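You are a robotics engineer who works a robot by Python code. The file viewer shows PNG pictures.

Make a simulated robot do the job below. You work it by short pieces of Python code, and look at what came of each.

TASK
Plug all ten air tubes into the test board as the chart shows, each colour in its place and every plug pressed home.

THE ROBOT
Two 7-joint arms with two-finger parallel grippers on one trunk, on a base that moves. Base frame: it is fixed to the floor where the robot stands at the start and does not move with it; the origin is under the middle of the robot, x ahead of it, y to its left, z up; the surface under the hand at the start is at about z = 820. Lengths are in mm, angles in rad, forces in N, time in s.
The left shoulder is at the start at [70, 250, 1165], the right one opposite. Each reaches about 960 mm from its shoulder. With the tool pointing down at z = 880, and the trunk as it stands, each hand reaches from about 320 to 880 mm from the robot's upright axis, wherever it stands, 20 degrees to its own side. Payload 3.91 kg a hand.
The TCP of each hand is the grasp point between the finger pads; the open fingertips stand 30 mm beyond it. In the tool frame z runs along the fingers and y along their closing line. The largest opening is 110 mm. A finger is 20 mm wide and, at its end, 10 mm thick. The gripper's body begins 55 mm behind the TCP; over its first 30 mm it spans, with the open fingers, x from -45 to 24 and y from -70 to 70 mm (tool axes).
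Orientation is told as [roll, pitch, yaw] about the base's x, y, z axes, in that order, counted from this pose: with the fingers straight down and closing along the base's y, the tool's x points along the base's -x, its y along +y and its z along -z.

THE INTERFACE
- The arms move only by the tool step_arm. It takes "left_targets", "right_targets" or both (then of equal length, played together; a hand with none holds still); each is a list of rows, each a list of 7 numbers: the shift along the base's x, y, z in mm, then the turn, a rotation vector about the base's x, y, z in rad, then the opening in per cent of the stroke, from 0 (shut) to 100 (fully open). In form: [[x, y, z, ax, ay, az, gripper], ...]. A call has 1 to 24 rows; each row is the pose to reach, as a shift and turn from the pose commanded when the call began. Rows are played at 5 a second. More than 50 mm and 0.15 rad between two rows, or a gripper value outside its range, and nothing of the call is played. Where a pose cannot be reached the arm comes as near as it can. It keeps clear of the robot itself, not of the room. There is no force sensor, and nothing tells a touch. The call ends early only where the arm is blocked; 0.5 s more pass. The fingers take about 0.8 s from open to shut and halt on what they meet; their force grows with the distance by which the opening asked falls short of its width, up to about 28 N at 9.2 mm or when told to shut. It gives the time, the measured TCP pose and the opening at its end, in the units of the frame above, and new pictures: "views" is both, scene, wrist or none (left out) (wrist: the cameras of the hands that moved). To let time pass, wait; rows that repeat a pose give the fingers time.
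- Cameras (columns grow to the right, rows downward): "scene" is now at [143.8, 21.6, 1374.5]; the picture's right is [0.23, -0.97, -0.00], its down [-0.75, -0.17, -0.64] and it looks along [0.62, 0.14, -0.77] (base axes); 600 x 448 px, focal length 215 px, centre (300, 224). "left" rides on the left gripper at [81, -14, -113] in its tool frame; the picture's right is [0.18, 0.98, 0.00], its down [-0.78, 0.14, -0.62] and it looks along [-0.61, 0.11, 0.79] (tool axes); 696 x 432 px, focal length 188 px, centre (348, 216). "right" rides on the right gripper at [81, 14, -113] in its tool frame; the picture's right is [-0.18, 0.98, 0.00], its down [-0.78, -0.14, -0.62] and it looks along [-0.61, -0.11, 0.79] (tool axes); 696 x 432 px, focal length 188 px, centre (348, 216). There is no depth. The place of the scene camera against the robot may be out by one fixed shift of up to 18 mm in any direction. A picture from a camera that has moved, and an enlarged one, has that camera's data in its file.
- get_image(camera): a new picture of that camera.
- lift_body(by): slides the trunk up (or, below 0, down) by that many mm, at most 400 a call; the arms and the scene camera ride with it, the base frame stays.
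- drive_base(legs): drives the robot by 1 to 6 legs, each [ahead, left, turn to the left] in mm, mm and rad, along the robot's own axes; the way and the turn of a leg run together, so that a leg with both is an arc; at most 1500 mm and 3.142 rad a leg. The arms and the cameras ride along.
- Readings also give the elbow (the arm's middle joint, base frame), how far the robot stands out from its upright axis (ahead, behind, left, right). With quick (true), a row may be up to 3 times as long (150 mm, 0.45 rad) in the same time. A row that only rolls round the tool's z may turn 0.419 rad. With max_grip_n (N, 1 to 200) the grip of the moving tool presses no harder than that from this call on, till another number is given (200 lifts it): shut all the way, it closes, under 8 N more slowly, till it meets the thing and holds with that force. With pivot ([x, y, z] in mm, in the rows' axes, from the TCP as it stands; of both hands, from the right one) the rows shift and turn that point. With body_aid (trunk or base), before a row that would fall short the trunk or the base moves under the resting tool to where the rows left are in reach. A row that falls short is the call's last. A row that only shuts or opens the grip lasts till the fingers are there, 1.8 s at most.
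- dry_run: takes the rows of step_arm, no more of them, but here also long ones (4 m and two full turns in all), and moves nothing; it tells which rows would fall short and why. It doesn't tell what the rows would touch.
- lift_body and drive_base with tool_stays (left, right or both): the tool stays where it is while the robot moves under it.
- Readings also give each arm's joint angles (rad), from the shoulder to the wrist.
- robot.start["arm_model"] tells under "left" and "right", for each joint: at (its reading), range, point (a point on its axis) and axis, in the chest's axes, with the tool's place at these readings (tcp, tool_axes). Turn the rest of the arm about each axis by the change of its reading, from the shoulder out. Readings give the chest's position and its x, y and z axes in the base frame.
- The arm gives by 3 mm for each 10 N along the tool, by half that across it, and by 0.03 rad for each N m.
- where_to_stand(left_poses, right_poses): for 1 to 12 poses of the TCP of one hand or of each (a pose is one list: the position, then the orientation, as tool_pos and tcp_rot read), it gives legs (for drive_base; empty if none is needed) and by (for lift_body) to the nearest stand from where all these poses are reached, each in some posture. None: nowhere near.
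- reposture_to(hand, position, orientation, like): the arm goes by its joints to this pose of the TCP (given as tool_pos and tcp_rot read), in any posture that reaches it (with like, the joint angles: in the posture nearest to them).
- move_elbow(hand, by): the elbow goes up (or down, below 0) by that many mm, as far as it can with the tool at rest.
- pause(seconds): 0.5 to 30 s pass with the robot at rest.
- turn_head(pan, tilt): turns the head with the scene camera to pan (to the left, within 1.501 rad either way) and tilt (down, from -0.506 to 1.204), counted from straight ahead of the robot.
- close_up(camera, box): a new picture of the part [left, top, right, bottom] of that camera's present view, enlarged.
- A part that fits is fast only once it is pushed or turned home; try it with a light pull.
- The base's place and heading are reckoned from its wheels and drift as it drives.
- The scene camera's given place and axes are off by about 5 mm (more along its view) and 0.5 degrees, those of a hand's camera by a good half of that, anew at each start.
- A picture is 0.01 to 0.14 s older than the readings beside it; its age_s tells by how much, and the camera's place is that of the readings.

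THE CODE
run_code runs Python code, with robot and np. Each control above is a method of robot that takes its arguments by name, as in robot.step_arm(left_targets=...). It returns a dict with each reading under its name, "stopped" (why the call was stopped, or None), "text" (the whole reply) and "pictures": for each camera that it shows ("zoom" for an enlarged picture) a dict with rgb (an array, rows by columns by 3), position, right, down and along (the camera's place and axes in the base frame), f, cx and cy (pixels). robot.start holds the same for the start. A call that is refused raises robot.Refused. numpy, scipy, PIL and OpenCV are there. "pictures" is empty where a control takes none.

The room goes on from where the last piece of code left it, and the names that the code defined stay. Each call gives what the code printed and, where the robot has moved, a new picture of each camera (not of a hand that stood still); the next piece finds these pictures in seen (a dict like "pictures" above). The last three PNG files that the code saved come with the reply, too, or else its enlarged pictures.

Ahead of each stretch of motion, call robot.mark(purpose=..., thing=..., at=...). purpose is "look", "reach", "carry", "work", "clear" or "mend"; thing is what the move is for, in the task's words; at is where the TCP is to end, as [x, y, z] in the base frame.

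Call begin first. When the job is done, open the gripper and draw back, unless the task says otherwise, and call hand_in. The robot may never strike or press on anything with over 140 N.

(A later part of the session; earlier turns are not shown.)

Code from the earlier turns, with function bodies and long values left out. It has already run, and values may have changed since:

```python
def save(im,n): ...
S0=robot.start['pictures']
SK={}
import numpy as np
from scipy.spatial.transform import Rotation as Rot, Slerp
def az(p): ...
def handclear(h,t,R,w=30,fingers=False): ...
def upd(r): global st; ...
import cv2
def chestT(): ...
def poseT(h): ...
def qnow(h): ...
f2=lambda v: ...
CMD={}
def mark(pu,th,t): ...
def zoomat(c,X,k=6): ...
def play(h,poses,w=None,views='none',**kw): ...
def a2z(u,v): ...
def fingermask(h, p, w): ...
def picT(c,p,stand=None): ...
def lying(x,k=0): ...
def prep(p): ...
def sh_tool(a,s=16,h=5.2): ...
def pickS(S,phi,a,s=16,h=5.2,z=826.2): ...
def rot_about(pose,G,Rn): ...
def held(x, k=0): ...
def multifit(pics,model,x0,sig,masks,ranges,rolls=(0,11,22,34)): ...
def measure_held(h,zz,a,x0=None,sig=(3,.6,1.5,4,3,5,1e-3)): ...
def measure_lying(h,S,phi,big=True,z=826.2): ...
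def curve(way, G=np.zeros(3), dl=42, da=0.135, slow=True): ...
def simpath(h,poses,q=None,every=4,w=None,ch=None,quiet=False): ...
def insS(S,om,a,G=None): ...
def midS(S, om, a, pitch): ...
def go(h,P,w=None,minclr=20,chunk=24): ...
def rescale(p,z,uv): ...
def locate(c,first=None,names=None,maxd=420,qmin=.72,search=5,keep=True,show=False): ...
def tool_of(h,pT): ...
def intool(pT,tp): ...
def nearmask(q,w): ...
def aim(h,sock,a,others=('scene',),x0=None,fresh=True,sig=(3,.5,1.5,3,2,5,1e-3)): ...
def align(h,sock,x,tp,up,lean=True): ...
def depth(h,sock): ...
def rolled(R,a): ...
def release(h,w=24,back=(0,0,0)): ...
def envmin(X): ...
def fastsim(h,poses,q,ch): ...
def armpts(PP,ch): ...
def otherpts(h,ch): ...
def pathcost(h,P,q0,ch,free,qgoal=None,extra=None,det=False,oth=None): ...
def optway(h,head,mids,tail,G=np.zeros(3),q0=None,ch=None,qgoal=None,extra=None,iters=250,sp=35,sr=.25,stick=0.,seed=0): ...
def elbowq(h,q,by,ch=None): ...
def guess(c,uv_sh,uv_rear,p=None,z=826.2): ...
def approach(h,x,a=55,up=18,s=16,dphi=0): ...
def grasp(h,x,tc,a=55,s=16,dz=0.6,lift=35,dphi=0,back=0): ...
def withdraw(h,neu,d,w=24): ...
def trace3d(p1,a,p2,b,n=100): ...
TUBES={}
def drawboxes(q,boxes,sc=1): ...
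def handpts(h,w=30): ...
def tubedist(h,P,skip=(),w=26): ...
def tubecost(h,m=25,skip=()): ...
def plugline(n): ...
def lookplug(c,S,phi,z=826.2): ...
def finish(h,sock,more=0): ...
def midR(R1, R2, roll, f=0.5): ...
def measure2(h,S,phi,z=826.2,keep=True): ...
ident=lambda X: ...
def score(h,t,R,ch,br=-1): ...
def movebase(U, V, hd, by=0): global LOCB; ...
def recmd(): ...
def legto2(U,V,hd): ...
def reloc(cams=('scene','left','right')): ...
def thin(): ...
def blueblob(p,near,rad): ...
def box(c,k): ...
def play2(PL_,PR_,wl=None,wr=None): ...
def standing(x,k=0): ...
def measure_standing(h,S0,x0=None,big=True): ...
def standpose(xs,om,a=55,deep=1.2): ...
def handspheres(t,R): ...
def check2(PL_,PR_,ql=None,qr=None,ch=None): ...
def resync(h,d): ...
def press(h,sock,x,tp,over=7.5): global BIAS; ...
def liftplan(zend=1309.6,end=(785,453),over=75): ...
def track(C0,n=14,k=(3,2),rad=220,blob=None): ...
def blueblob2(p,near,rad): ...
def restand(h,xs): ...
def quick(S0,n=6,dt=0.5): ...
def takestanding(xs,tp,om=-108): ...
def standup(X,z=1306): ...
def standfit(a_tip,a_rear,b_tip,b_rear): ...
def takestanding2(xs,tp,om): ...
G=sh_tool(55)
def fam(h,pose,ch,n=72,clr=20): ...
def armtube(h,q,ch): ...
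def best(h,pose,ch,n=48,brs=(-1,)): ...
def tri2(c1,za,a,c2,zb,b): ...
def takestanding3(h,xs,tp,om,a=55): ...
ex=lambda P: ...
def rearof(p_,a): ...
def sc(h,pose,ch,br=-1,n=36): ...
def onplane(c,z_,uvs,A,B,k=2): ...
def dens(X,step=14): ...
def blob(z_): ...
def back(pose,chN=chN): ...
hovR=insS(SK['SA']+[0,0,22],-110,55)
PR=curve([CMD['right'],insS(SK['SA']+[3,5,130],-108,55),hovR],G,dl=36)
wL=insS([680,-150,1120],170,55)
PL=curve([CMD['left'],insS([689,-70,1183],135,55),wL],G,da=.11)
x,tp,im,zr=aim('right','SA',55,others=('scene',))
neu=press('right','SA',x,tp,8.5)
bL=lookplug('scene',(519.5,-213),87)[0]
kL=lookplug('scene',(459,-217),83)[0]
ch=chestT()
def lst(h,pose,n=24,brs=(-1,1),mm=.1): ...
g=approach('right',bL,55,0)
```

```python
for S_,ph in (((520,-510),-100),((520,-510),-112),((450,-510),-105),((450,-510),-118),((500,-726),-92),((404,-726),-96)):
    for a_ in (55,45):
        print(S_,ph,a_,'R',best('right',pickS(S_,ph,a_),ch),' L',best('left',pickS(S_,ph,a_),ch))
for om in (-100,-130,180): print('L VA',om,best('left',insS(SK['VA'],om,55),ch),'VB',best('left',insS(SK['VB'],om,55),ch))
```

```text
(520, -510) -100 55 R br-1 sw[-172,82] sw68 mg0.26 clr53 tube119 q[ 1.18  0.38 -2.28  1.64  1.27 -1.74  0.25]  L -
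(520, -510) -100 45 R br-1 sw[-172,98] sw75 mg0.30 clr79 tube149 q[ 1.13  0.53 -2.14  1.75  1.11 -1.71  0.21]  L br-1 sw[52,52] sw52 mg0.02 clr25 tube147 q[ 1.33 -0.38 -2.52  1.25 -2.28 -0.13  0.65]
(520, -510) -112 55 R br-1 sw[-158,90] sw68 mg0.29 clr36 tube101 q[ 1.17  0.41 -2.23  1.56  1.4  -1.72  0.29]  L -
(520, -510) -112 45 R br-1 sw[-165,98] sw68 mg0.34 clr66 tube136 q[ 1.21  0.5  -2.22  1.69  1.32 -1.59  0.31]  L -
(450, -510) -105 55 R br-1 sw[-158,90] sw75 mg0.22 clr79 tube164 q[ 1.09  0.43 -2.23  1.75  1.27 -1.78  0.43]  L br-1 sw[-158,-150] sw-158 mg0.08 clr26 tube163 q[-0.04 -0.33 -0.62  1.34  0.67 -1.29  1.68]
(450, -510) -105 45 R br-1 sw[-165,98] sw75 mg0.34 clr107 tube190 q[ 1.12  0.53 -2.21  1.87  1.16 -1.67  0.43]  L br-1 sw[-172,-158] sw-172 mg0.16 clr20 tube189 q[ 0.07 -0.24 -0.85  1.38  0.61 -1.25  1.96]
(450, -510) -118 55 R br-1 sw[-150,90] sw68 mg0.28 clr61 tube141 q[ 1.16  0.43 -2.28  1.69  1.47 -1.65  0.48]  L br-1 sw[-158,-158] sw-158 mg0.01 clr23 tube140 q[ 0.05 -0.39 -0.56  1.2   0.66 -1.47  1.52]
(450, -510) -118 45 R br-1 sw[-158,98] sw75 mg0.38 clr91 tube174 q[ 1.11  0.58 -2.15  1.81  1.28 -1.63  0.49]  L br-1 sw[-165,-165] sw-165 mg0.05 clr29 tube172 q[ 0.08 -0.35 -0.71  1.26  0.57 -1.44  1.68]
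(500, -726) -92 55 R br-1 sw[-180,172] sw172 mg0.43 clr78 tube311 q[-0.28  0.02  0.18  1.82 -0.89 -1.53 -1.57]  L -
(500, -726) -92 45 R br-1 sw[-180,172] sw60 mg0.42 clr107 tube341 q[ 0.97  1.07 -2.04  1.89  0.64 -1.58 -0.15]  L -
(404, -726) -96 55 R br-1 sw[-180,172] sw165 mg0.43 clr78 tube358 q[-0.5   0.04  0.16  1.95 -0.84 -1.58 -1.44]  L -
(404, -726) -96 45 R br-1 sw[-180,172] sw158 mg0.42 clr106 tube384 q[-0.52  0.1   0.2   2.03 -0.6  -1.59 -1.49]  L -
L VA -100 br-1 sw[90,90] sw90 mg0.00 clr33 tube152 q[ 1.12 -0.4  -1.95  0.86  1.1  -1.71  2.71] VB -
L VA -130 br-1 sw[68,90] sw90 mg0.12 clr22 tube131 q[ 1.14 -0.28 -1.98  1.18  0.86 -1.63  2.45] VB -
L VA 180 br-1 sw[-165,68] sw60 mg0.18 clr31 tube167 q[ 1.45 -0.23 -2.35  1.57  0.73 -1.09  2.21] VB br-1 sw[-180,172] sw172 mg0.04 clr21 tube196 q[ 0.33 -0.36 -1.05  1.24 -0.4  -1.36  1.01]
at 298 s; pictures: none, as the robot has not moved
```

```python
t,R=neu
hovR=approach('right',bL,55,22);upR=(hovR[0]+[0,-25,70],hovR[1])
Rm=rolled(Slerp([0,1],Rot.from_matrix([R,rolled(hovR[1],np.pi)]))(.5).as_matrix(),0)
cands=[]
for sg in (1,-1):
    Rw=rolled(Rm,sg*np.pi/2);w_=(np.array([610,-500,1010.])-Rw@G,Rw)
    Pw=curve([(t,R),(t+[-16,-42,55],R),w_],G);print(sg);c=pathcost('right',Pw,qnow('right'),chestT(),(t,Pw[-1][0]),det=True);q_=fastsim('right',Pw,qnow('right'),chestT())[0][-1]
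    P3=curve([w_,upR,hovR],G);c+=pathcost('right',P3,q_,chestT(),(w_[0],P3[-1][0]),det=True);cands.append((c,Pw,w_))
```

```text
1
rows 15 cost 4.74 margin 0.57(j4) arm 147 hand 7 self 289 other 999 step 0.08 min|q6| 0.46 err 0.003 qend [ 1.39  1.35 -1.89  1.94  2.11 -0.82  0.48] elbow [ 371. -860. 1349.]
rows 14 cost 8.23 margin 0.07(j3) arm 97 hand 23 self 185 other 999 step 0.23 min|q6| 0.10 err 0.002 qend [ 1.23  0.56 -2.39  1.85  1.92  0.3   2.23] elbow [ 569. -652. 1245.]
-1
rows 15 cost 4.74 margin 0.57(j4) arm 147 hand 7 self 288 other 999 step 0.08 min|q6| 0.46 err 0.003 qend [ 1.39  1.35 -1.89  1.94  2.11 -0.82  0.43] elbow [ 371. -860. 1349.]
rows 15 cost 8.15 margin 0.09(j3) arm 97 hand 23 self 185 other 999 step 0.21 min|q6| 0.09 err 0.001 qend [ 1.22  0.57 -2.37  1.85  1.93  0.29  2.22] elbow [ 567. -655. 1243.]
at 298 s; pictures: none, as the robot has not moved
```

```python
Rw=Slerp([0,1],Rot.from_matrix([R,hovR[1]]))(.4).as_matrix();w_=(np.array([610,-490,975.])-Rw@G,Rw)
Pw=curve([(t,R),(t+[-16,-42,50],R),w_],G);pathcost('right',Pw,qnow('right'),chestT(),(t,Pw[-1][0]),det=True)
mark('clear','blue tube in SHUTTER A',w_[0])
play('right',[(t,R),(t,R)]+Pw,[0,24]+[24]*len(Pw))
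hov4=insS(SK['4A']+[0,0,22],-135,55)
P2=optway('left',[CMD['left']],[insS([668,-180,1030],203,55)],[insS(SK['4A']+[-8,-6,80],222,55),hov4],G=G,extra=tubecost('left'),iters=120,sp=10,stick=.2);print(tubedist('left',P2).round(0))
```

```text
rows 13 cost 4.28 margin 0.57(j4) arm 146 hand 7 self 288 other 999 step 0.07 min|q6| 0.45 err 0.003 qend [ 1.33  1.31 -1.9   1.94  1.98 -0.72  0.23] elbow [ 386. -853. 1339.]
t=302.3 right at [ 613.7 -516.1 1008.1] err [-0.6 -2.3  0.8] 0.006 w 24.4 q [ 1.31  1.31 -1.87  1.95  1.97 -0.72  0.23] elb [ 379. -851. 1340.] 
rows 29 cost 9.19 margin 0.23(j6) arm 35 hand 27 self 195 other 151 step 0.15 min|q6| 1.28 err 0.001 qend [ 1.35  0.01 -2.13  1.54  0.9  -1.47  2.48] elbow [ 560.   38. 1279.]
  vias [array([ 660., -178., 1030.])]
[132. 129. 124. 119. 114. 111. 108. 103.  98.  93.  83.  64.  45.  38.  46.  56.  66.  77.  77.  77.  77.  74.  69.  61.  51.  40.  26.   7.   5.]
at 302 s; pictures: scene, right
```

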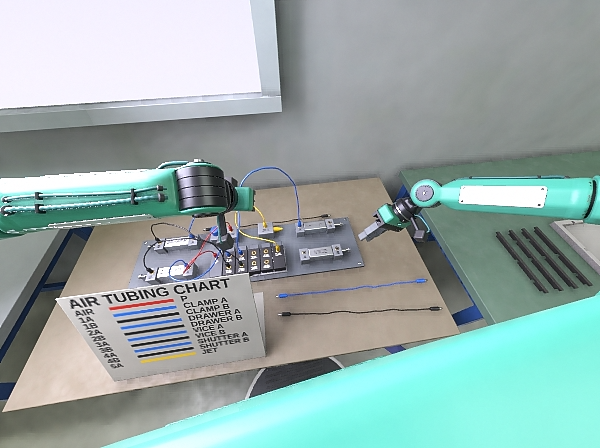

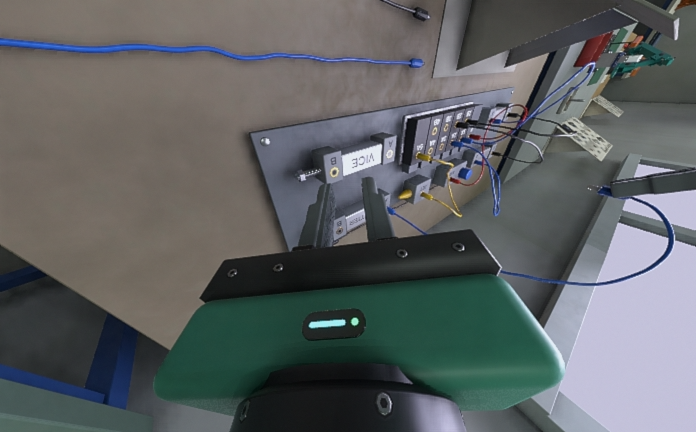

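```python
for om in (225,232):
  hov4=insS(SK['4A']+[0,0,22],om,55)
  P2=curve([CMD['left'],insS([668,-180,1030],205,55),insS(SK['4A']+[-8,-6,80],om-2,55),hov4],G)
  for by in (0,40,70):
    q_=elbowq('left',qnow('left'),by) if by else qnow('left');print(om,by,end=' ');pathcost('left',P2+[insS(SK['4A'],om,55)],q_,chestT(),(P2[0][0],P2[-1][0]),det=True)
  print(tubedist('left',P2).round(0),simpath('left',P2,quiet=True)[1])
```

```text
225 0 rows 12 cost 26.97 margin 0.23(j6) arm -31 hand -7 self 187 other 999 step 0.13 min|q6| 1.39 err 0.002 qend [ 1.05  0.11 -1.81  1.49  0.57 -1.65  2.26] elbow [ 514.   71. 1177.]
225 40 rows 12 cost 17.30 margin 0.30(j6) arm -15 hand -7 self 189 other 999 step 0.13 min|q6| 1.31 err 0.002 qend [ 1.14  0.09 -1.92  1.49  0.67 -1.59  2.33] elbow [ 530.   63. 1204.]
225 70 rows 12 cost 12.41 margin 0.35(j6) arm -3 hand -7 self 189 other 999 step 0.13 min|q6| 1.25 err 0.002 qend [ 1.2   0.06 -2.    1.49  0.74 -1.55  2.39] elbow [ 540.   55. 1224.]
[132. 128. 120. 108.  96.  84.  75.  42.  22.   6.   5.] [np.float64(-15.442860533240406), 64.0, np.float64(0.23225395009260374), np.float64(0.12786245684769337)]
232 0 rows 12 cost 25.13 margin 0.18(j6) arm -27 hand -7 self 180 other 999 step 0.14 min|q6| 1.39 err 0.002 qend [ 1.04  0.09 -1.77  1.44  0.6  -1.7   2.32] elbow [ 512.   60. 1171.]
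232 40 rows 12 cost 15.73 margin 0.25(j6) arm -10 hand -7 self 185 other 999 step 0.14 min|q6| 1.31 err 0.002 qend [ 1.12  0.06 -1.89  1.44  0.71 -1.64  2.4 ] elbow [ 528.   53. 1198.]
232 70 rows 12 cost 11.32 margin 0.31(j6) arm 1 hand -7 self 187 other 999 step 0.14 min|q6| 1.25 err 0.003 qend [ 1.18  0.04 -1.97  1.44  0.78 -1.59  2.45] elbow [ 538.   46. 1218.]
[129. 122. 112. 101.  90.  81.  72.  46.  25.   6.   4.] [np.float64(-15.789272439523835), 62.5, np.float64(0.18067376626262432), np.float64(0.13841987405983058)]
at 302 s; pictures: none, as the robot has not moved
```

```python
for om in (228,235):
  hov4=insS(SK['4A']+[0,0,22],om,55)
  P2=curve([CMD['left'],insS([672,-182,1030],210,55),insS(SK['4A']+[-8,-6,80],om-2,55),hov4],G)
  for by in (120,150,180,210):
    q_=elbowq('left',qnow('left'),by);print(om,by,f2(q_),end=' ');pathcost('left',P2+[insS(SK['4A'],om,55)],q_,chestT(),(P2[0][0],P2[-1][0]),det=True)
```

```text
228 120 [ 1.84  0.45 -2.05  2.14  0.91 -1.09  1.65] rows 12 cost 6.63 margin 0.39(j4) arm 21 hand -7 self 189 other 999 step 0.13 min|q6| 1.13 err 0.003 qend [ 1.3  -0.   -2.14  1.47  0.89 -1.47  2.5 ] elbow [ 555.   30. 1261.]
228 150 [ 1.93  0.41 -2.15  2.14  0.92 -1.01  1.72] rows 12 cost 5.37 margin 0.34(j3) arm 34 hand -7 self 185 other 999 step 0.13 min|q6| 1.05 err 0.003 qend [ 1.36 -0.05 -2.22  1.47  0.97 -1.4   2.55] elbow [ 562.   15. 1283.]
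228 180 [ 2.01  0.36 -2.23  2.14  0.93 -0.94  1.78] rows 12 cost 4.98 margin 0.27(j3) arm 41 hand -7 self 181 other 999 step 0.12 min|q6| 0.98 err 0.003 qend [ 1.41 -0.09 -2.3   1.47  1.04 -1.35  2.59] elbow [ 566.   -0. 1301.]
228 210 [ 2.1   0.28 -2.33  2.14  0.92 -0.84  1.88] rows 12 cost 5.20 margin 0.17(j3) arm 46 hand -7 self 173 other 999 step 0.11 min|q6| 0.88 err 0.003 qend [ 1.47 -0.15 -2.39  1.47  1.12 -1.26  2.64] elbow [ 569.  -23. 1325.]
235 120 [ 1.84  0.45 -2.05  2.14  0.91 -1.09  1.65] rows 13 cost 6.22 margin 0.38(j2) arm 24 hand -7 self 184 other 999 step 0.13 min|q6| 1.13 err 0.002 qend [ 1.28 -0.02 -2.1   1.41  0.94 -1.51  2.55] elbow [ 554.   23. 1253.]
235 150 [ 1.93  0.41 -2.15  2.14  0.92 -1.01  1.72] rows 13 cost 5.10 margin 0.34(j2) arm 37 hand -7 self 182 other 999 step 0.12 min|q6| 1.05 err 0.002 qend [ 1.34 -0.06 -2.19  1.41  1.03 -1.45  2.6 ] elbow [ 561.    9. 1276.]
235 180 [ 2.01  0.36 -2.23  2.14  0.93 -0.94  1.78] rows 13 cost 4.82 margin 0.30(j3) arm 46 hand -7 self 178 other 999 step 0.12 min|q6| 0.98 err 0.002 qend [ 1.39 -0.1  -2.27  1.41  1.09 -1.39  2.63] elbow [ 565.   -5. 1294.]
235 210 [ 2.1   0.28 -2.33  2.14  0.92 -0.84  1.88] rows 13 cost 4.89 margin 0.20(j3) arm 53 hand -7 self 170 other 999 step 0.11 min|q6| 0.88 err 0.002 qend [ 1.45 -0.16 -2.37  1.41  1.19 -1.31  2.67] elbow [ 568.  -27. 1318.]
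at 302 s; pictures: none, as the robot has not moved
```

```python
hov4=insS(SK['4A']+[0,0,22],228,55)
mark('carry','blue tube to 4A',hov4[0])
r=upd(robot.move_elbow(hand='left',by=160));print(f2(qnow('left')),poseT('left')[0]-CMD['left'][0])
P2=curve([CMD['left'],insS([672,-182,1030],210,55),insS(SK['4A']+[-8,-6,80],226,55),hov4],G)
pathcost('left',P2+[insS(SK['4A'],228,55)],qnow('left'),chestT(),(P2[0][0],P2[-1][0]),det=True)
go('left',P2,minclr=28,chunk=7)
x,tp,im,zr=aim('left','4A',55,others=('scene','right'));save(im,'f_left.png');save(zr['rgb'],'o_left.png')
```

```text
[ 1.93  0.41 -2.15  2.14  0.92 -1.01  1.72] [ 0.3 -1.6  1.1]
rows 12 cost 5.41 margin 0.35(j3) arm 33 hand -7 self 186 other 999 step 0.13 min|q6| 1.05 err 0.003 qend [ 1.36 -0.04 -2.22  1.47  0.97 -1.41  2.55] elbow [ 562.   16. 1282.]
t=306.2 left at [ 655.6 -192.3 1070.4] err [ 1.1 -1.2  0.9] 0.009 w 12.0 q [ 1.7   0.1  -2.12  1.9   1.02 -1.42  2.34] elb [ 569.   75. 1419.] 
   predicted [ 1.69  0.1  -2.11  1.89  1.02 -1.42  2.33]
t=307.7 left at [ 665.4 -196.4  924.8] err [ 2.1 -0.8  2.7] 0.006 w 12.0 q [ 1.38 -0.02 -2.16  1.53  0.97 -1.47  2.53] elb [ 564.   27. 1291.] 
   predicted [ 1.4  -0.04 -2.21  1.51  1.   -1.42  2.55]
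left sockets ['3A', '4A', '3B', '4B'] corr [ 0.7  -0.38 -0.35  1.08  1.26  3.52] res [0.5 0.7 0.7 0.3]
scene sockets ['3A', '3B', '4B', 'SB', 'VB'] corr [-0.05  0.18 -0.48 -0.52  0.2  -0.24] res [0.  0.1 0.1 0.2 0.1]
right sockets ['3A', '4A', '3B', '4B', 'SB', 'VA', 'VB'] corr [-0.06 -0.6   0.05  0.29  0.17  0.06] res [0.3 0.2 0.1 0.2 0.1 0.1 0. ]
held [-0.91  0.13 -0.12 55.21  0.43 31.1  55.  ] [0.09 0.31 0.15] 1.07
tip-socket [ 0.79  0.15 10.11] lean deg [-0.61  0.7 ] true-cmd [ 1.21 -0.34  1.03] [ 4.41  7.62 -0.07]
at 308 s; pictures: scene, left, f_left.png, o_left.png
```

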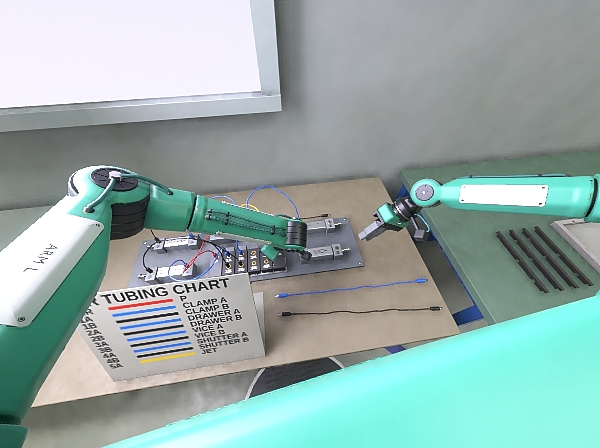

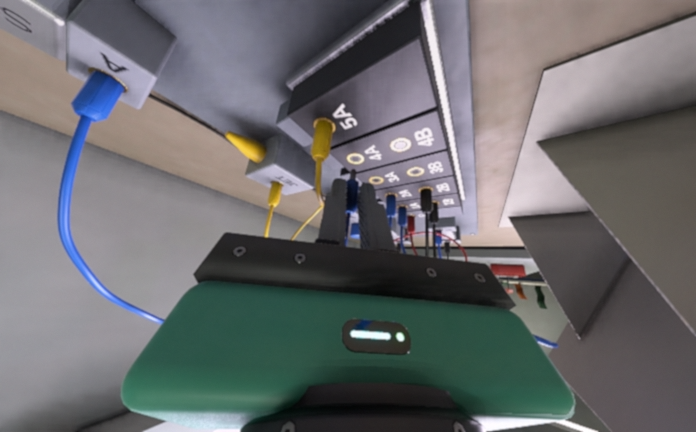

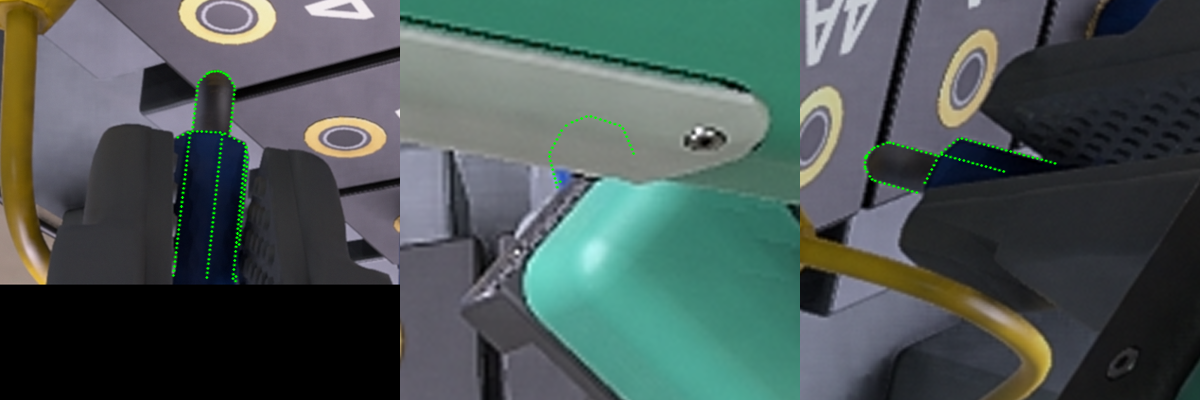

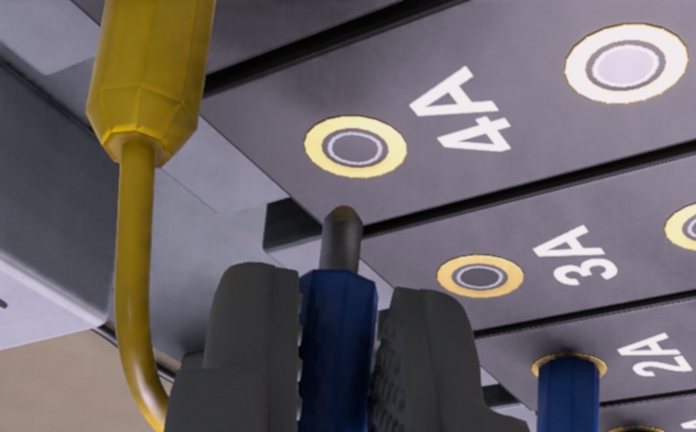

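```python
x,tp,im,zr=aim('left','4A',55,others=('right',),x0=x)
mark('work','press blue plug into 4A',CMD['left'][0]-[0,0,23])
neuL=press('left','4A',x,tp,10)
z_=zoomat('right',SK['4A']+[0,0,15]);save(z_['rgb'],'a.png')
```

```text
left sockets ['3A', '4A', '3B', '4B'] corr [ 1.04 -0.27 -0.68  0.45  0.35  1.01] res [0.1 0.1 0.1 0.2]
right sockets ['3A', '4A', '3B', '4B', 'SB', 'VA', 'VB'] corr [-0.06 -0.6   0.05  0.3   0.16  0.06] res [0.3 0.2 0.1 0.2 0.1 0.1 0. ]
held [-1.19  0.02  0.44 55.61  0.92 25.65 55.  ] [0.07 0.11] 1.06
tip-socket [ 0.51 -0.37 10.71] lean deg [-0.57  1.3 ] true-cmd [ 1.13 -0.5   1.33] [3.9  5.16 0.12]
t=309.9 left at [ 662.5 -195.3  896.7] err [ 0.1 -0.9  8.9] 0.02 w 12.0 q [ 1.28  0.   -2.13  1.47  0.86 -1.48  2.52] elb [ 552.   33. 1255.] 
left sockets ['3B', '4B'] corr [ 0.26 -0.23 -0.83 -0.39  1.31  0.19] res [0.4 0.3]
  shoulder-socket (by hand pose) [ 0.42  0.69 -2.41] true-cmd [ 0.93 -0.16  8.5 ]
t=310.4 left at [ 663.5 -194.3  896.7] err [ 1.1  0.1 -0. ] 0.003 w 11.7 q [ 1.29  0.01 -2.12  1.49  0.86 -1.48  2.51] elb [ 556.   39. 1252.] 
left sockets ['3B', '4B'] corr [ 0.86 -0.2  -0.51 -0.06  0.96  0.32] res [0.1 0.1]
  shoulder-socket (by hand pose) [-0.56  0.47 -2.17] true-cmd [0.35 0.14 0.16]
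pull moved it 0.24
at 311 s; pictures: scene, left, g.png, a.png
```

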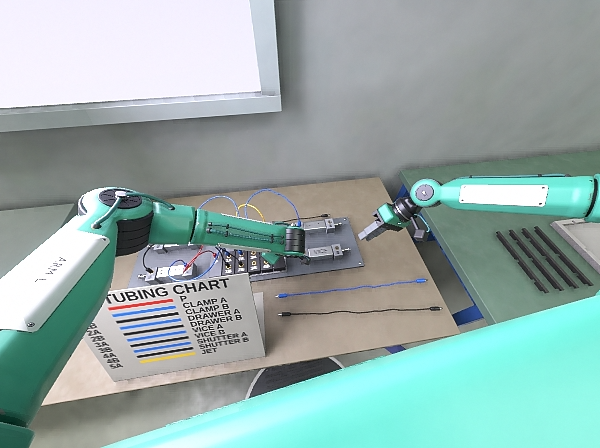

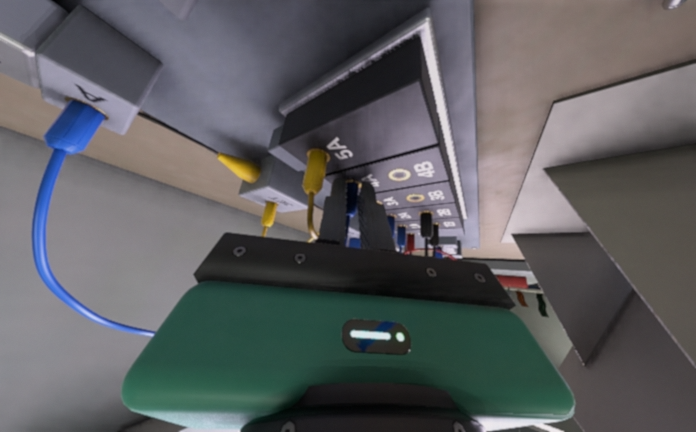

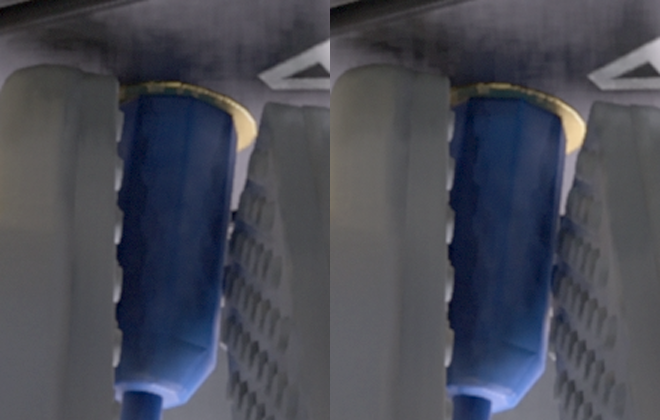

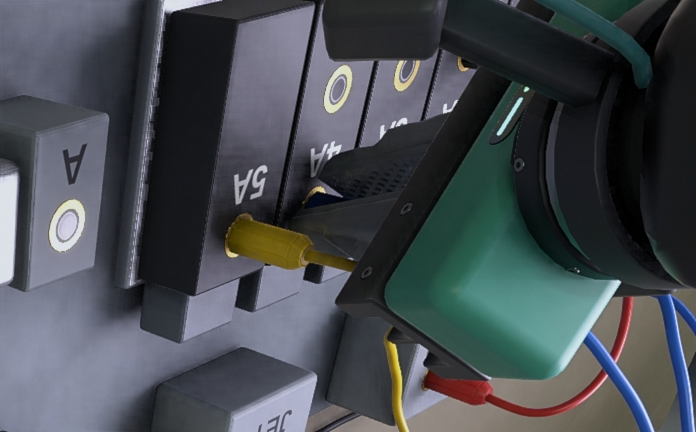

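```python
tL,RL=neuL;SL=tL+RL@G
park=insS([690,0,1200],175,55)
PLw=curve([(tL,RL),(tL+az(228)*30+[0,0,50],RL),insS([648,-215,1070],220,55),insS([665,-120,1170],198,55),park],G)
pathcost('left',PLw,qnow('left'),chestT(),(tL,park[0]),det=True);print(tubedist('left',PLw).round(0))
for a_ in (55,50):
  G_=sh_tool(a_);hovR=approach('right',bL,a_,22);upR=(hovR[0]+[0,-30,55],hovR[1])
  for by in (0,-80,-150):
    q_=elbowq('right',qnow('right'),by) if by else qnow('right')
    P3=curve([CMD['right'],upR,hovR],G_);print(a_,by,end=' ');pathcost('right',P3,q_,chestT(),(P3[0][0],P3[-1][0]),det=True)
    q2=fastsim('right',P3,q_,chestT())[0][-1];g0=approach('right',bL,a_,0)
    P4=curve([g0,midS([530,-235,900],87,a_,8),midS([590,-205,975],150,a_,50),insS(SK['3A']+[-12,-10,90],212,a_),insS(SK['3A']+[0,0,22],215,a_)],G_);print('      ',end='');pathcost('right',P4,q2,chestT(),(P4[0][0],P4[-1][0]),det=True)
```

```text
rows 14 cost 8.71 margin 0.30(j6) arm 22 hand 4 self 183 other 999 step 0.21 min|q6| 1.13 err 0.002 qend [ 1.89  0.9  -1.9   2.2   1.1  -1.13  1.24] elbow [ 392.  335. 1454.]
[  6.   8.  32.  68. 108. 141. 157. 167. 160. 151. 143. 141. 139. 137.]
55 0 rows 17 cost 6.33 margin 0.27(j3) arm 97 hand 23 self 186 other 999 step 0.14 min|q6| 0.02 err 0.003 qend [ 1.11  0.64 -2.2   1.85  2.09  0.16  1.96] elbow [ 538. -684. 1216.]
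      rows 25 cost 349.29 margin -1.06(j3) arm 8 hand -34 self -58 other 999 step 0.20 min|q6| 0.03 err 0.003 qend [ 1.7  -1.09 -3.63  1.72  2.77  0.63  1.07] elbow [ 382. -121. 1383.]
55 -80 rows 17 cost 5.60 margin 0.43(j4) arm 97 hand 23 self 184 other 999 step 0.16 min|q6| 0.53 err 0.003 qend [ 0.3   0.71 -1.13  1.85  1.24 -0.53  2.31] elbow [ 352. -723. 1075.]
      rows 25 cost 42.21 margin 0.39(j6) arm 29 hand -34 self 186 other 999 step 0.15 min|q6| 0.55 err 0.003 qend [ 1.09  0.33 -1.81  1.72  0.43 -1.03  1.27] elbow [ 575. -563. 1192.]
55 -150 rows 17 cost 5.57 margin 0.43(j4) arm 97 hand 23 self 153 other 999 step 0.14 min|q6| 0.85 err 0.003 qend [-0.01  0.5  -0.68  1.85  1.15 -0.85  2.11] elbow [ 256. -668. 1018.]
      rows 25 cost 42.43 margin 0.19(j6) arm 29 hand -34 self 156 other 999 step 0.13 min|q6| 0.87 err 0.003 qend [ 0.91  0.35 -1.59  1.72  0.38 -1.1   1.08] elbow [ 539. -575. 1139.]
50 0 rows 17 cost 9.72 margin 0.02(j7) arm 107 hand 23 self 182 other 999 step 0.37 min|q6| 0.17 err 0.003 qend [ 0.78  0.74 -1.74  1.88  0.88 -0.29  2.98] elbow [ 467. -721. 1154.]
      rows 25 cost 67.07 margin -0.04(j7) arm 23 hand -37 self 184 other 999 step 0.14 min|q6| 0.32 err 0.003 qend [ 1.4   0.17 -2.26  1.74  0.32 -0.88  1.82] elbow [ 619. -502. 1296.]
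50 -80 rows 17 cost 5.63 margin 0.41(j4) arm 107 hand 23 self 178 other 999 step 0.17 min|q6| 0.64 err 0.003 qend [ 0.29  0.68 -1.09  1.88  1.07 -0.64  2.46] elbow [ 351. -715. 1068.]
      rows 25 cost 62.09 margin 0.33(j7) arm 23 hand -37 self 181 other 999 step 0.15 min|q6| 0.66 err 0.003 qend [ 1.07  0.34 -1.83  1.74  0.29 -1.    1.36] elbow [ 571. -569. 1186.]
50 -150 rows 17 cost 5.60 margin 0.41(j4) arm 107 hand 23 self 146 other 999 step 0.15 min|q6| 0.93 err 0.002 qend [-0.    0.48 -0.68  1.88  1.02 -0.93  2.22] elbow [ 259. -660. 1014.]
      rows 25 cost 62.80 margin 0.15(j6) arm 23 hand -37 self 149 other 999 step 0.14 min|q6| 0.95 err 0.003 qend [ 0.9   0.37 -1.62  1.74  0.25 -1.05  1.16] elbow [ 535. -582. 1137.]
at 311 s; pictures: none, as the robot has not moved
```

```python
PLw=curve([(tL,RL),(tL+az(235)*18+[0,0,45],RL),insS([660,-212,1075],224,55),insS([672,-120,1175],200,55),park],G)
pathcost('left',PLw,qnow('left'),chestT(),(tL,park[0]),det=True);w_=simpath('left',PLw,quiet=True)[1];print(w_);assert w_[0]>24
mark('clear','blue tube in 4A',park[0])
play('left',[(tL,RL),(tL,RL)]+PLw,[0,24]+[24]*len(PLw))
hovR=approach('right',bL,55,22);upR=(hovR[0]+[0,-30,55],hovR[1])
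mark('reach','blue tube for 3A and VICE A',hovR[0])
r=upd(robot.move_elbow(hand='right',by=-80));print(f2(qnow('right')))
P3=curve([CMD['right'],upR,hovR],G);pathcost('right',P3,qnow('right'),chestT(),(P3[0][0],P3[-1][0]),det=True)
go('right',P3,24)
xb,tp,zz=measure2('right',bL,bL[3])
ps=zoomat('scene',[700,-230,930],3);save(cv2.resize(ps['rgb'],None,fx=2,fy=2,interpolation=cv2.INTER_CUBIC),'a.png')
pl=zoomat('left',[720,-230,950],1.6);save(cv2.resize(pl['rgb'],None,fx=2,fy=2,interpolation=cv2.INTER_CUBIC),'b.png')
```

```text
rows 14 cost 8.35 margin 0.28(j6) arm 24 hand 6 self 192 other 999 step 0.22 min|q6| 1.14 err 0.003 qend [ 1.88  0.91 -1.89  2.2   1.1  -1.14  1.24] elbow [ 392.  335. 1451.]
[np.float64(24.607474852135397), 78.8, np.float64(0.280897545529174), np.float64(0.2176276700505142)]
t=314.7 left at [ 671.6    1.5 1236. ] err [ 1.7 -0.3  1.2] 0.005 w 23.7 q [ 1.87  0.9  -1.87  2.2   1.1  -1.16  1.23] elb [ 394.  337. 1451.] 
[ 0.52  1.28 -0.95  1.95  1.77 -0.94  0.33]
rows 17 cost 5.60 margin 0.44(j4) arm 97 hand 23 self 186 other 999 step 0.16 min|q6| 0.50 err 0.003 qend [ 0.32  0.72 -1.16  1.84  1.25 -0.5   2.32] elbow [ 359. -724. 1081.]
t=321.0 right at [ 515.9 -249.3  870.7] err [-2.2 -2.3  2.3] 0.007 w 24.4 q [ 0.29  0.72 -1.12  1.86  1.24 -0.53  2.31] elb [ 348. -724. 1081.] 
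   predicted [ 0.32  0.72 -1.16  1.84  1.25 -0.5   2.32]
right sockets ['3A', '3B', '4B', 'VA'] corr [-2.16 -0.03  0.61  0.44 -1.46 -1.52] res [0.2 0.  0.2 0. ]
plug [ 519.27 -212.23  826.2    87.66   -0.08   17.42] [0.09] 0.62 free z 826.9 true-cmd [-2.7 -2.1  1.4]
at 321 s; pictures: scene, right, left, fit.png, a.png, b.png
```

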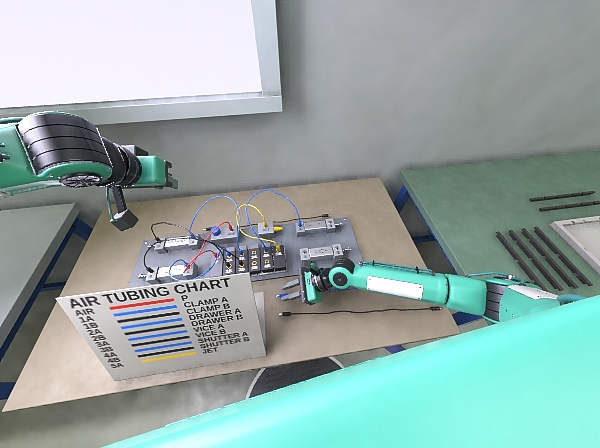

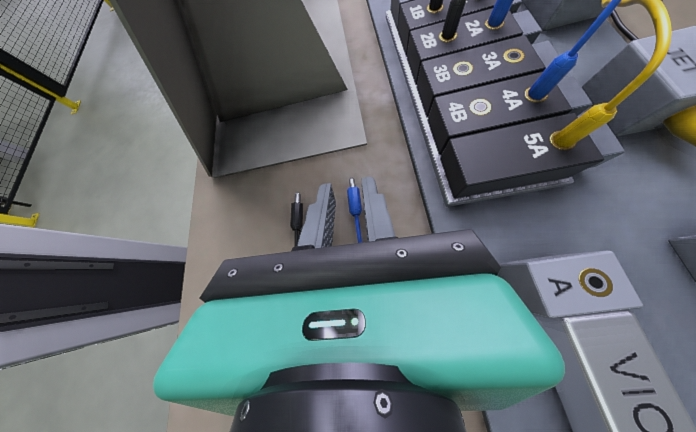

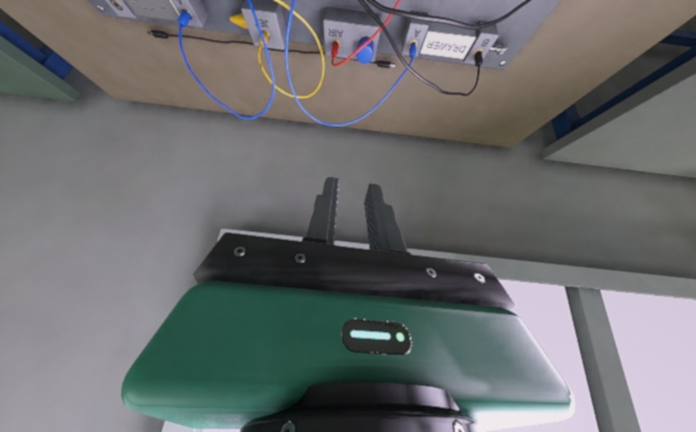

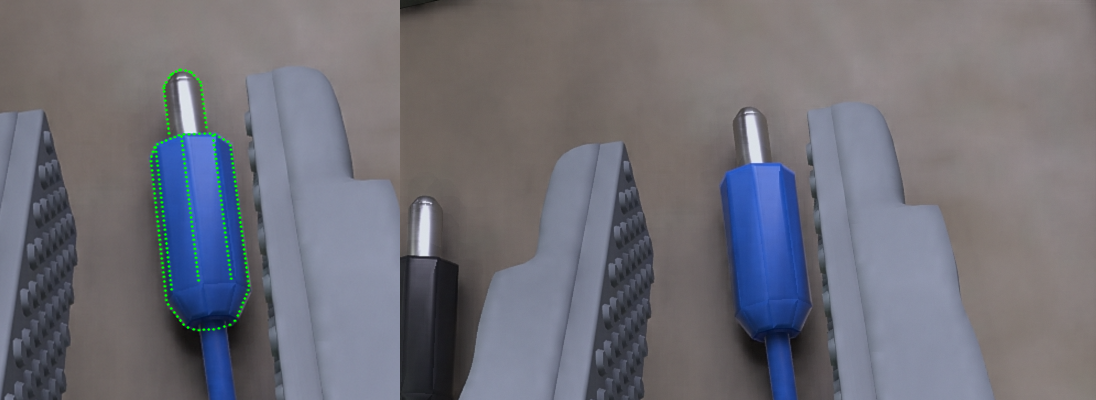

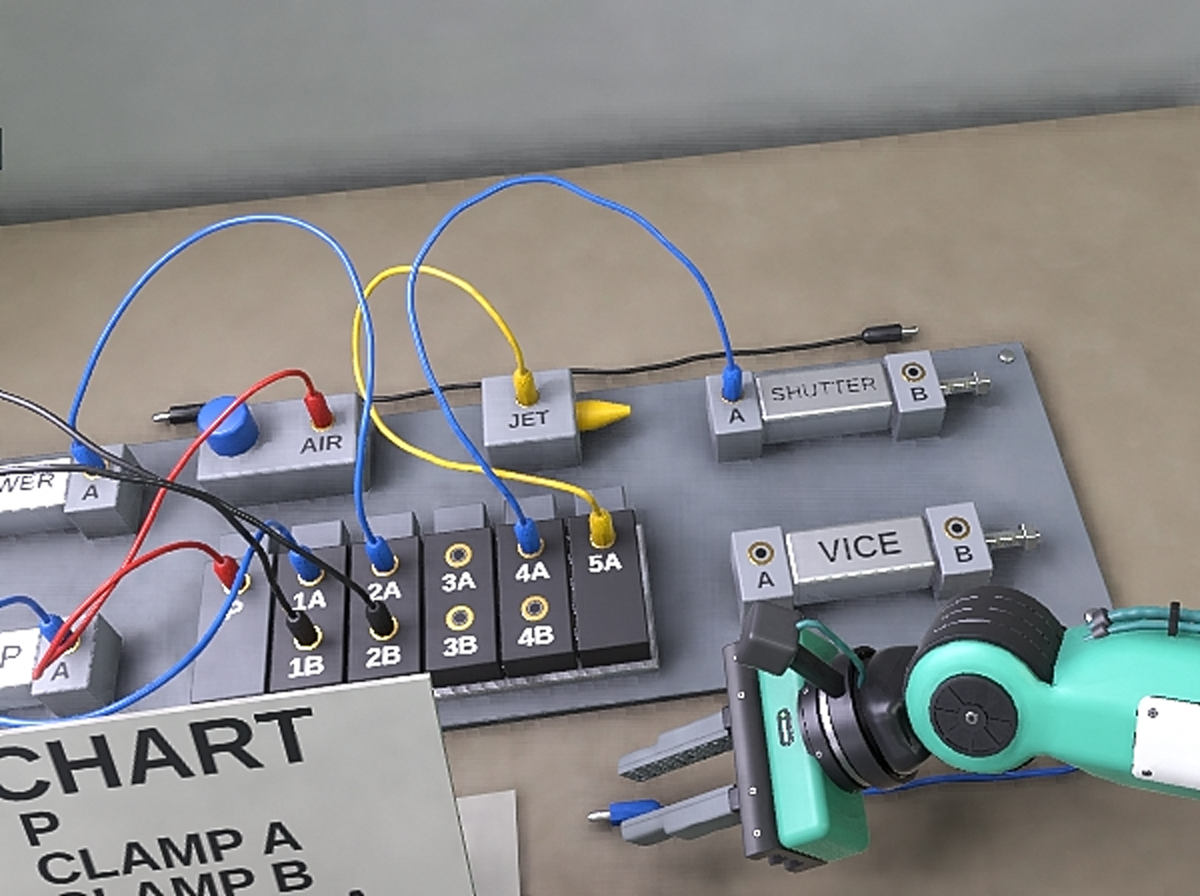

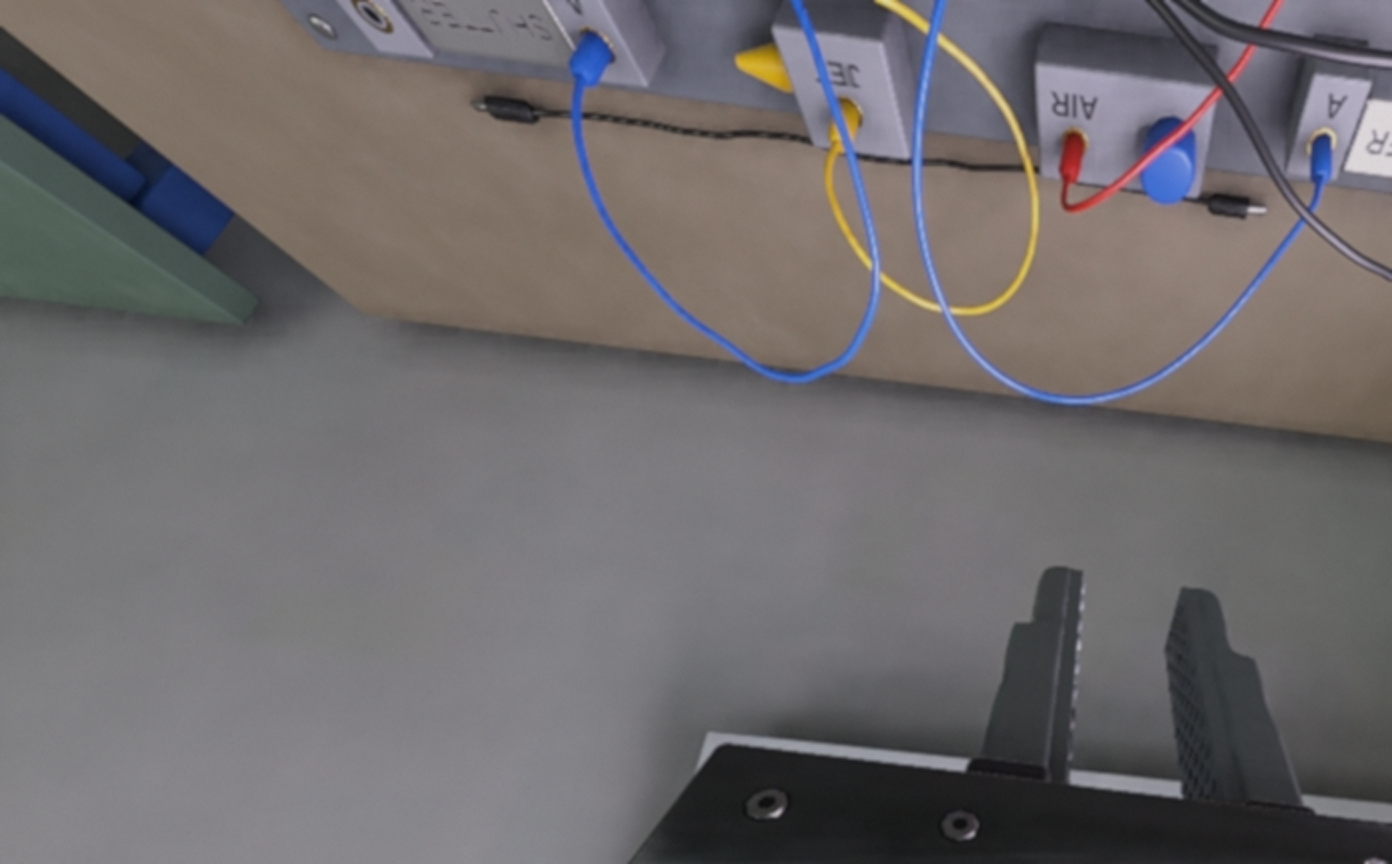

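```python
a_=np.array([(470,440),(450,410),(418,340),(412,280),(435,230),(480,195),(540,179),(600,200),(660,240),(705,290),(731,360)])/2
b_=np.array([(798,0),(825,80),(855,170),(876,260),(862,335),(830,370),(790,379),(740,355),(680,310),(620,240),(585,165),(578,85)])/2
Xb=trace3d(picT('scene',ps),a_,picT('left',pl),b_);Xb=Xb[0] if isinstance(Xb,tuple) else Xb
print(Xb[::max(1,len(Xb)//10)].round(0).tolist())
TUBES['b3']=np.vstack([dens(np.vstack([plugline('4A'),Xb[:1]]))[0],Xb,plugline('SA')])
o=grasp('right',xb,tp[0],a=55,dz=0.6)
g0=CMD['right'];S0=g0[0]+g0[1]@G
for om in (212,222):
  hov3=insS(SK['3A']+[0,0,22],om,55)
  P4=optway('right',[g0,midS(S0+[5,-8,45],88,55,3)],[midS([565,-245,935],125,55,30),midS([635,-200,985],185,55,70)],[insS(SK['3A']+[-14,-8,75],om,55),hov3],G=G,extra=tubecost('right'),iters=150,sp=12,sr=.1,stick=.1);print(tubedist('right',P4).round(0))
```

```text
Traceback (most recent call last):
  File "code179", line 3, in <module>
    Xb=trace3d(picT('scene',ps),a_,picT('left',pl),b_);Xb=Xb[0] if isinstance(Xb,tuple) else Xb
  File "code52", line 4, in trace3d
    A=np.array([ray(p1,u)[1] for u in dens(a,n)]);B=np.array([ray(p2,u)[1] for u in dens(b,n)]);c1,c2=p1['position'],p2['position']
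                                      ~~~~^^^^^
  File "code152", line 7, in dens
    c=np.r_[0,np.cumsum(np.linalg.norm(np.diff(X,axis=0),axis=1))];s=np.linspace(0,c[-1],int(c[-1]/step)+2);return np.stack([np.interp(s,c,X[:,i]) for i in range(3)],1),c[-1]
                                                                                                                                           ~^^^^^
IndexError: index 2 is out of bounds for axis 1 with size 2
at 321 s; pictures: none, as the robot has not moved
```

```python
dens3=dens
def dens(a,n):
    a=np.array(a,float);c=np.r_[0,np.cumsum(np.linalg.norm(np.diff(a,axis=0),axis=1))];s=np.linspace(0,c[-1],n);return np.stack([np.interp(s,c,a[:,i]) for i in range(a.shape[1])],1)
Xb=trace3d(picT('scene',ps),a_,picT('left',pl),b_);Xb=Xb[0] if isinstance(Xb,tuple) else Xb
print(Xb[::max(1,len(Xb)//10)].round(0).tolist())
TUBES['b3']=np.vstack([dens3(np.vstack([plugline('4A'),Xb[:1]]))[0],Xb,plugline('SA')])
o=grasp('right',xb,tp[0],a=55,dz=0.6)
g0=CMD['right'];S0=g0[0]+g0[1]@G
for om in (212,222):
  hov3=insS(SK['3A']+[0,0,22],om,55)
  P4=optway('right',[g0,midS(S0+[5,-8,45],88,55,3)],[midS([565,-245,935],125,55,30),midS([635,-200,985],185,55,70)],[insS(SK['3A']+[-14,-8,75],om,55),hov3],G=G,extra=tubecost('right'),iters=150,sp=12,sr=.1,stick=.1);print(tubedist('right',P4).round(0))
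```

```text
[[702.0, -158.0, 950.0], [729.0, -144.0, 977.0], [761.0, -137.0, 998.0], [793.0, -147.0, 1015.0], [822.0, -172.0, 1017.0], [841.0, -205.0, 1010.0], [828.0, -240.0, 1007.0], [811.0, -272.0, 989.0], [795.0, -297.0, 963.0], [778.0, -311.0, 930.0]]
t=322.5 right at [ 518.6 -247.2  847.9] err [-1.9 -2.3  0.9] 0.009 w 11.5 q [ 0.3   0.7  -1.15  1.8   1.31 -0.49  2.23] elb [ 354. -719. 1075.] 
held [-0.7   0.82  0.28 56.81  1.1  10.79 55.  ] [0.1] 0.54
rows 24 cost 11.45 margin 0.50(j4) arm 23 hand 7 self 189 other 147 step 0.16 min|q6| 0.53 err 0.003 qend [ 0.95  0.34 -1.64  1.72  0.37 -1.11  1.18] elbow [ 547. -568. 1151.]
  vias [array([ 567., -238.,  928.]), array([ 628., -205.,  979.])]
[111. 116. 116. 113. 110. 106. 103. 101.  99.  98.  98.  98.  97.  92.  87.  84.  81.  79.  78.  62.  30.  13.  10.  10.]
rows 24 cost 8.84 margin 0.51(j4) arm 44 hand 8 self 189 other 161 step 0.16 min|q6| 0.53 err 0.003 qend [ 1.    0.38 -1.68  1.72  0.45 -0.98  1.03] elbow [ 555. -581. 1168.]
  vias [array([ 566., -235.,  927.]), array([ 635., -201.,  973.])]
[112. 116. 115. 112. 108. 104. 101.  98.  95.  93.  92.  92.  88.  85.  81.  76.  73.  72.  68.  54.  29.  12.   9.   8.]
at 323 s; pictures: scene, right, 1349_zoom.png
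```

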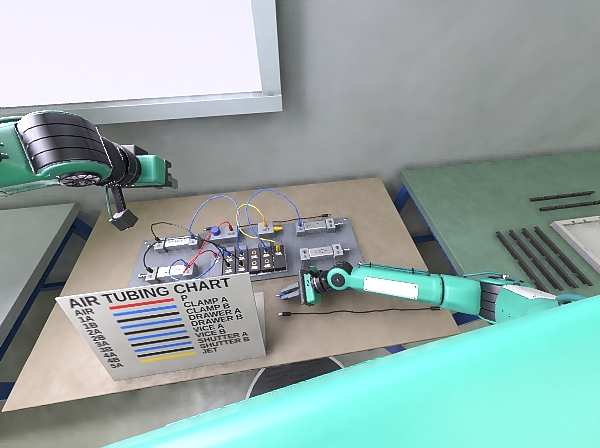

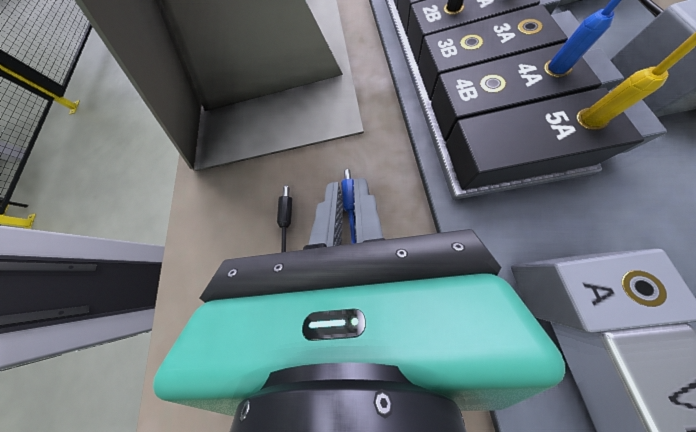

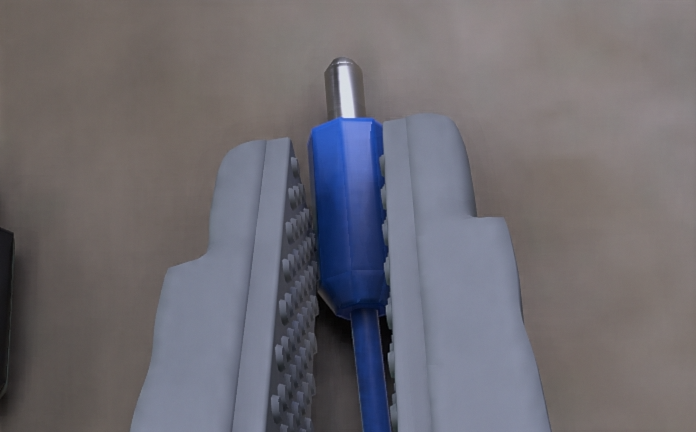

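```python
mark('carry','blue tube to 3A',hov3[0])
go('right',P4,minclr=28,chunk=13)
x,tp,im,zr=aim('right','3A',55,others=('scene',));save(im,'f_right.png');save(zr['rgb'],'o_right.png')
ps=zoomat('scene',[600,-330,880],2.6);save(cv2.resize(ps['rgb'],None,fx=2,fy=2,interpolation=cv2.INTER_CUBIC),'a.png')
```

```text
t=325.7 right at [ 576.7 -250.6  973.7] err [-1.7 -3.8  0.1] 0.006 w 11.5 q [ 0.9   0.6  -1.4   1.99  1.05 -1.31  1.81] elb [ 514. -668. 1166.] 
   predicted [ 0.9   0.59 -1.41  1.97  1.06 -1.3   1.79]
t=328.8 right at [ 661.1 -152.   921.8] err [-0.8 -2.  -0.3] 0.006 w 11.5 q [ 0.98  0.39 -1.66  1.74  0.45 -0.99  1.02] elb [ 552. -588. 1163.] 
   predicted [ 0.99  0.38 -1.68  1.72  0.45 -0.98  1.03]
right sockets ['3A', '3B', '4B'] corr [ 0.44 -0.27 -0.66 -0.17  1.35  0.08] res [0.4 0.1 0.2]
scene sockets ['4B', 'VB'] corr [ 0.03  0.1  -0.22 -0.6   0.28 -0.07] res [0.1 0.1]
held [-1.24  0.92  1.11 56.75  0.63 13.71 55.  ] [0.12 0.5 ] 0.54
tip-socket [-2.68 -0.65 10.15] lean deg [0.66 1.58] true-cmd [-1.31 -0.88  0.77] [-0.96  3.97 -3.51]
at 329 s; pictures: scene, right, f_right.png, o_right.png, a.png
```

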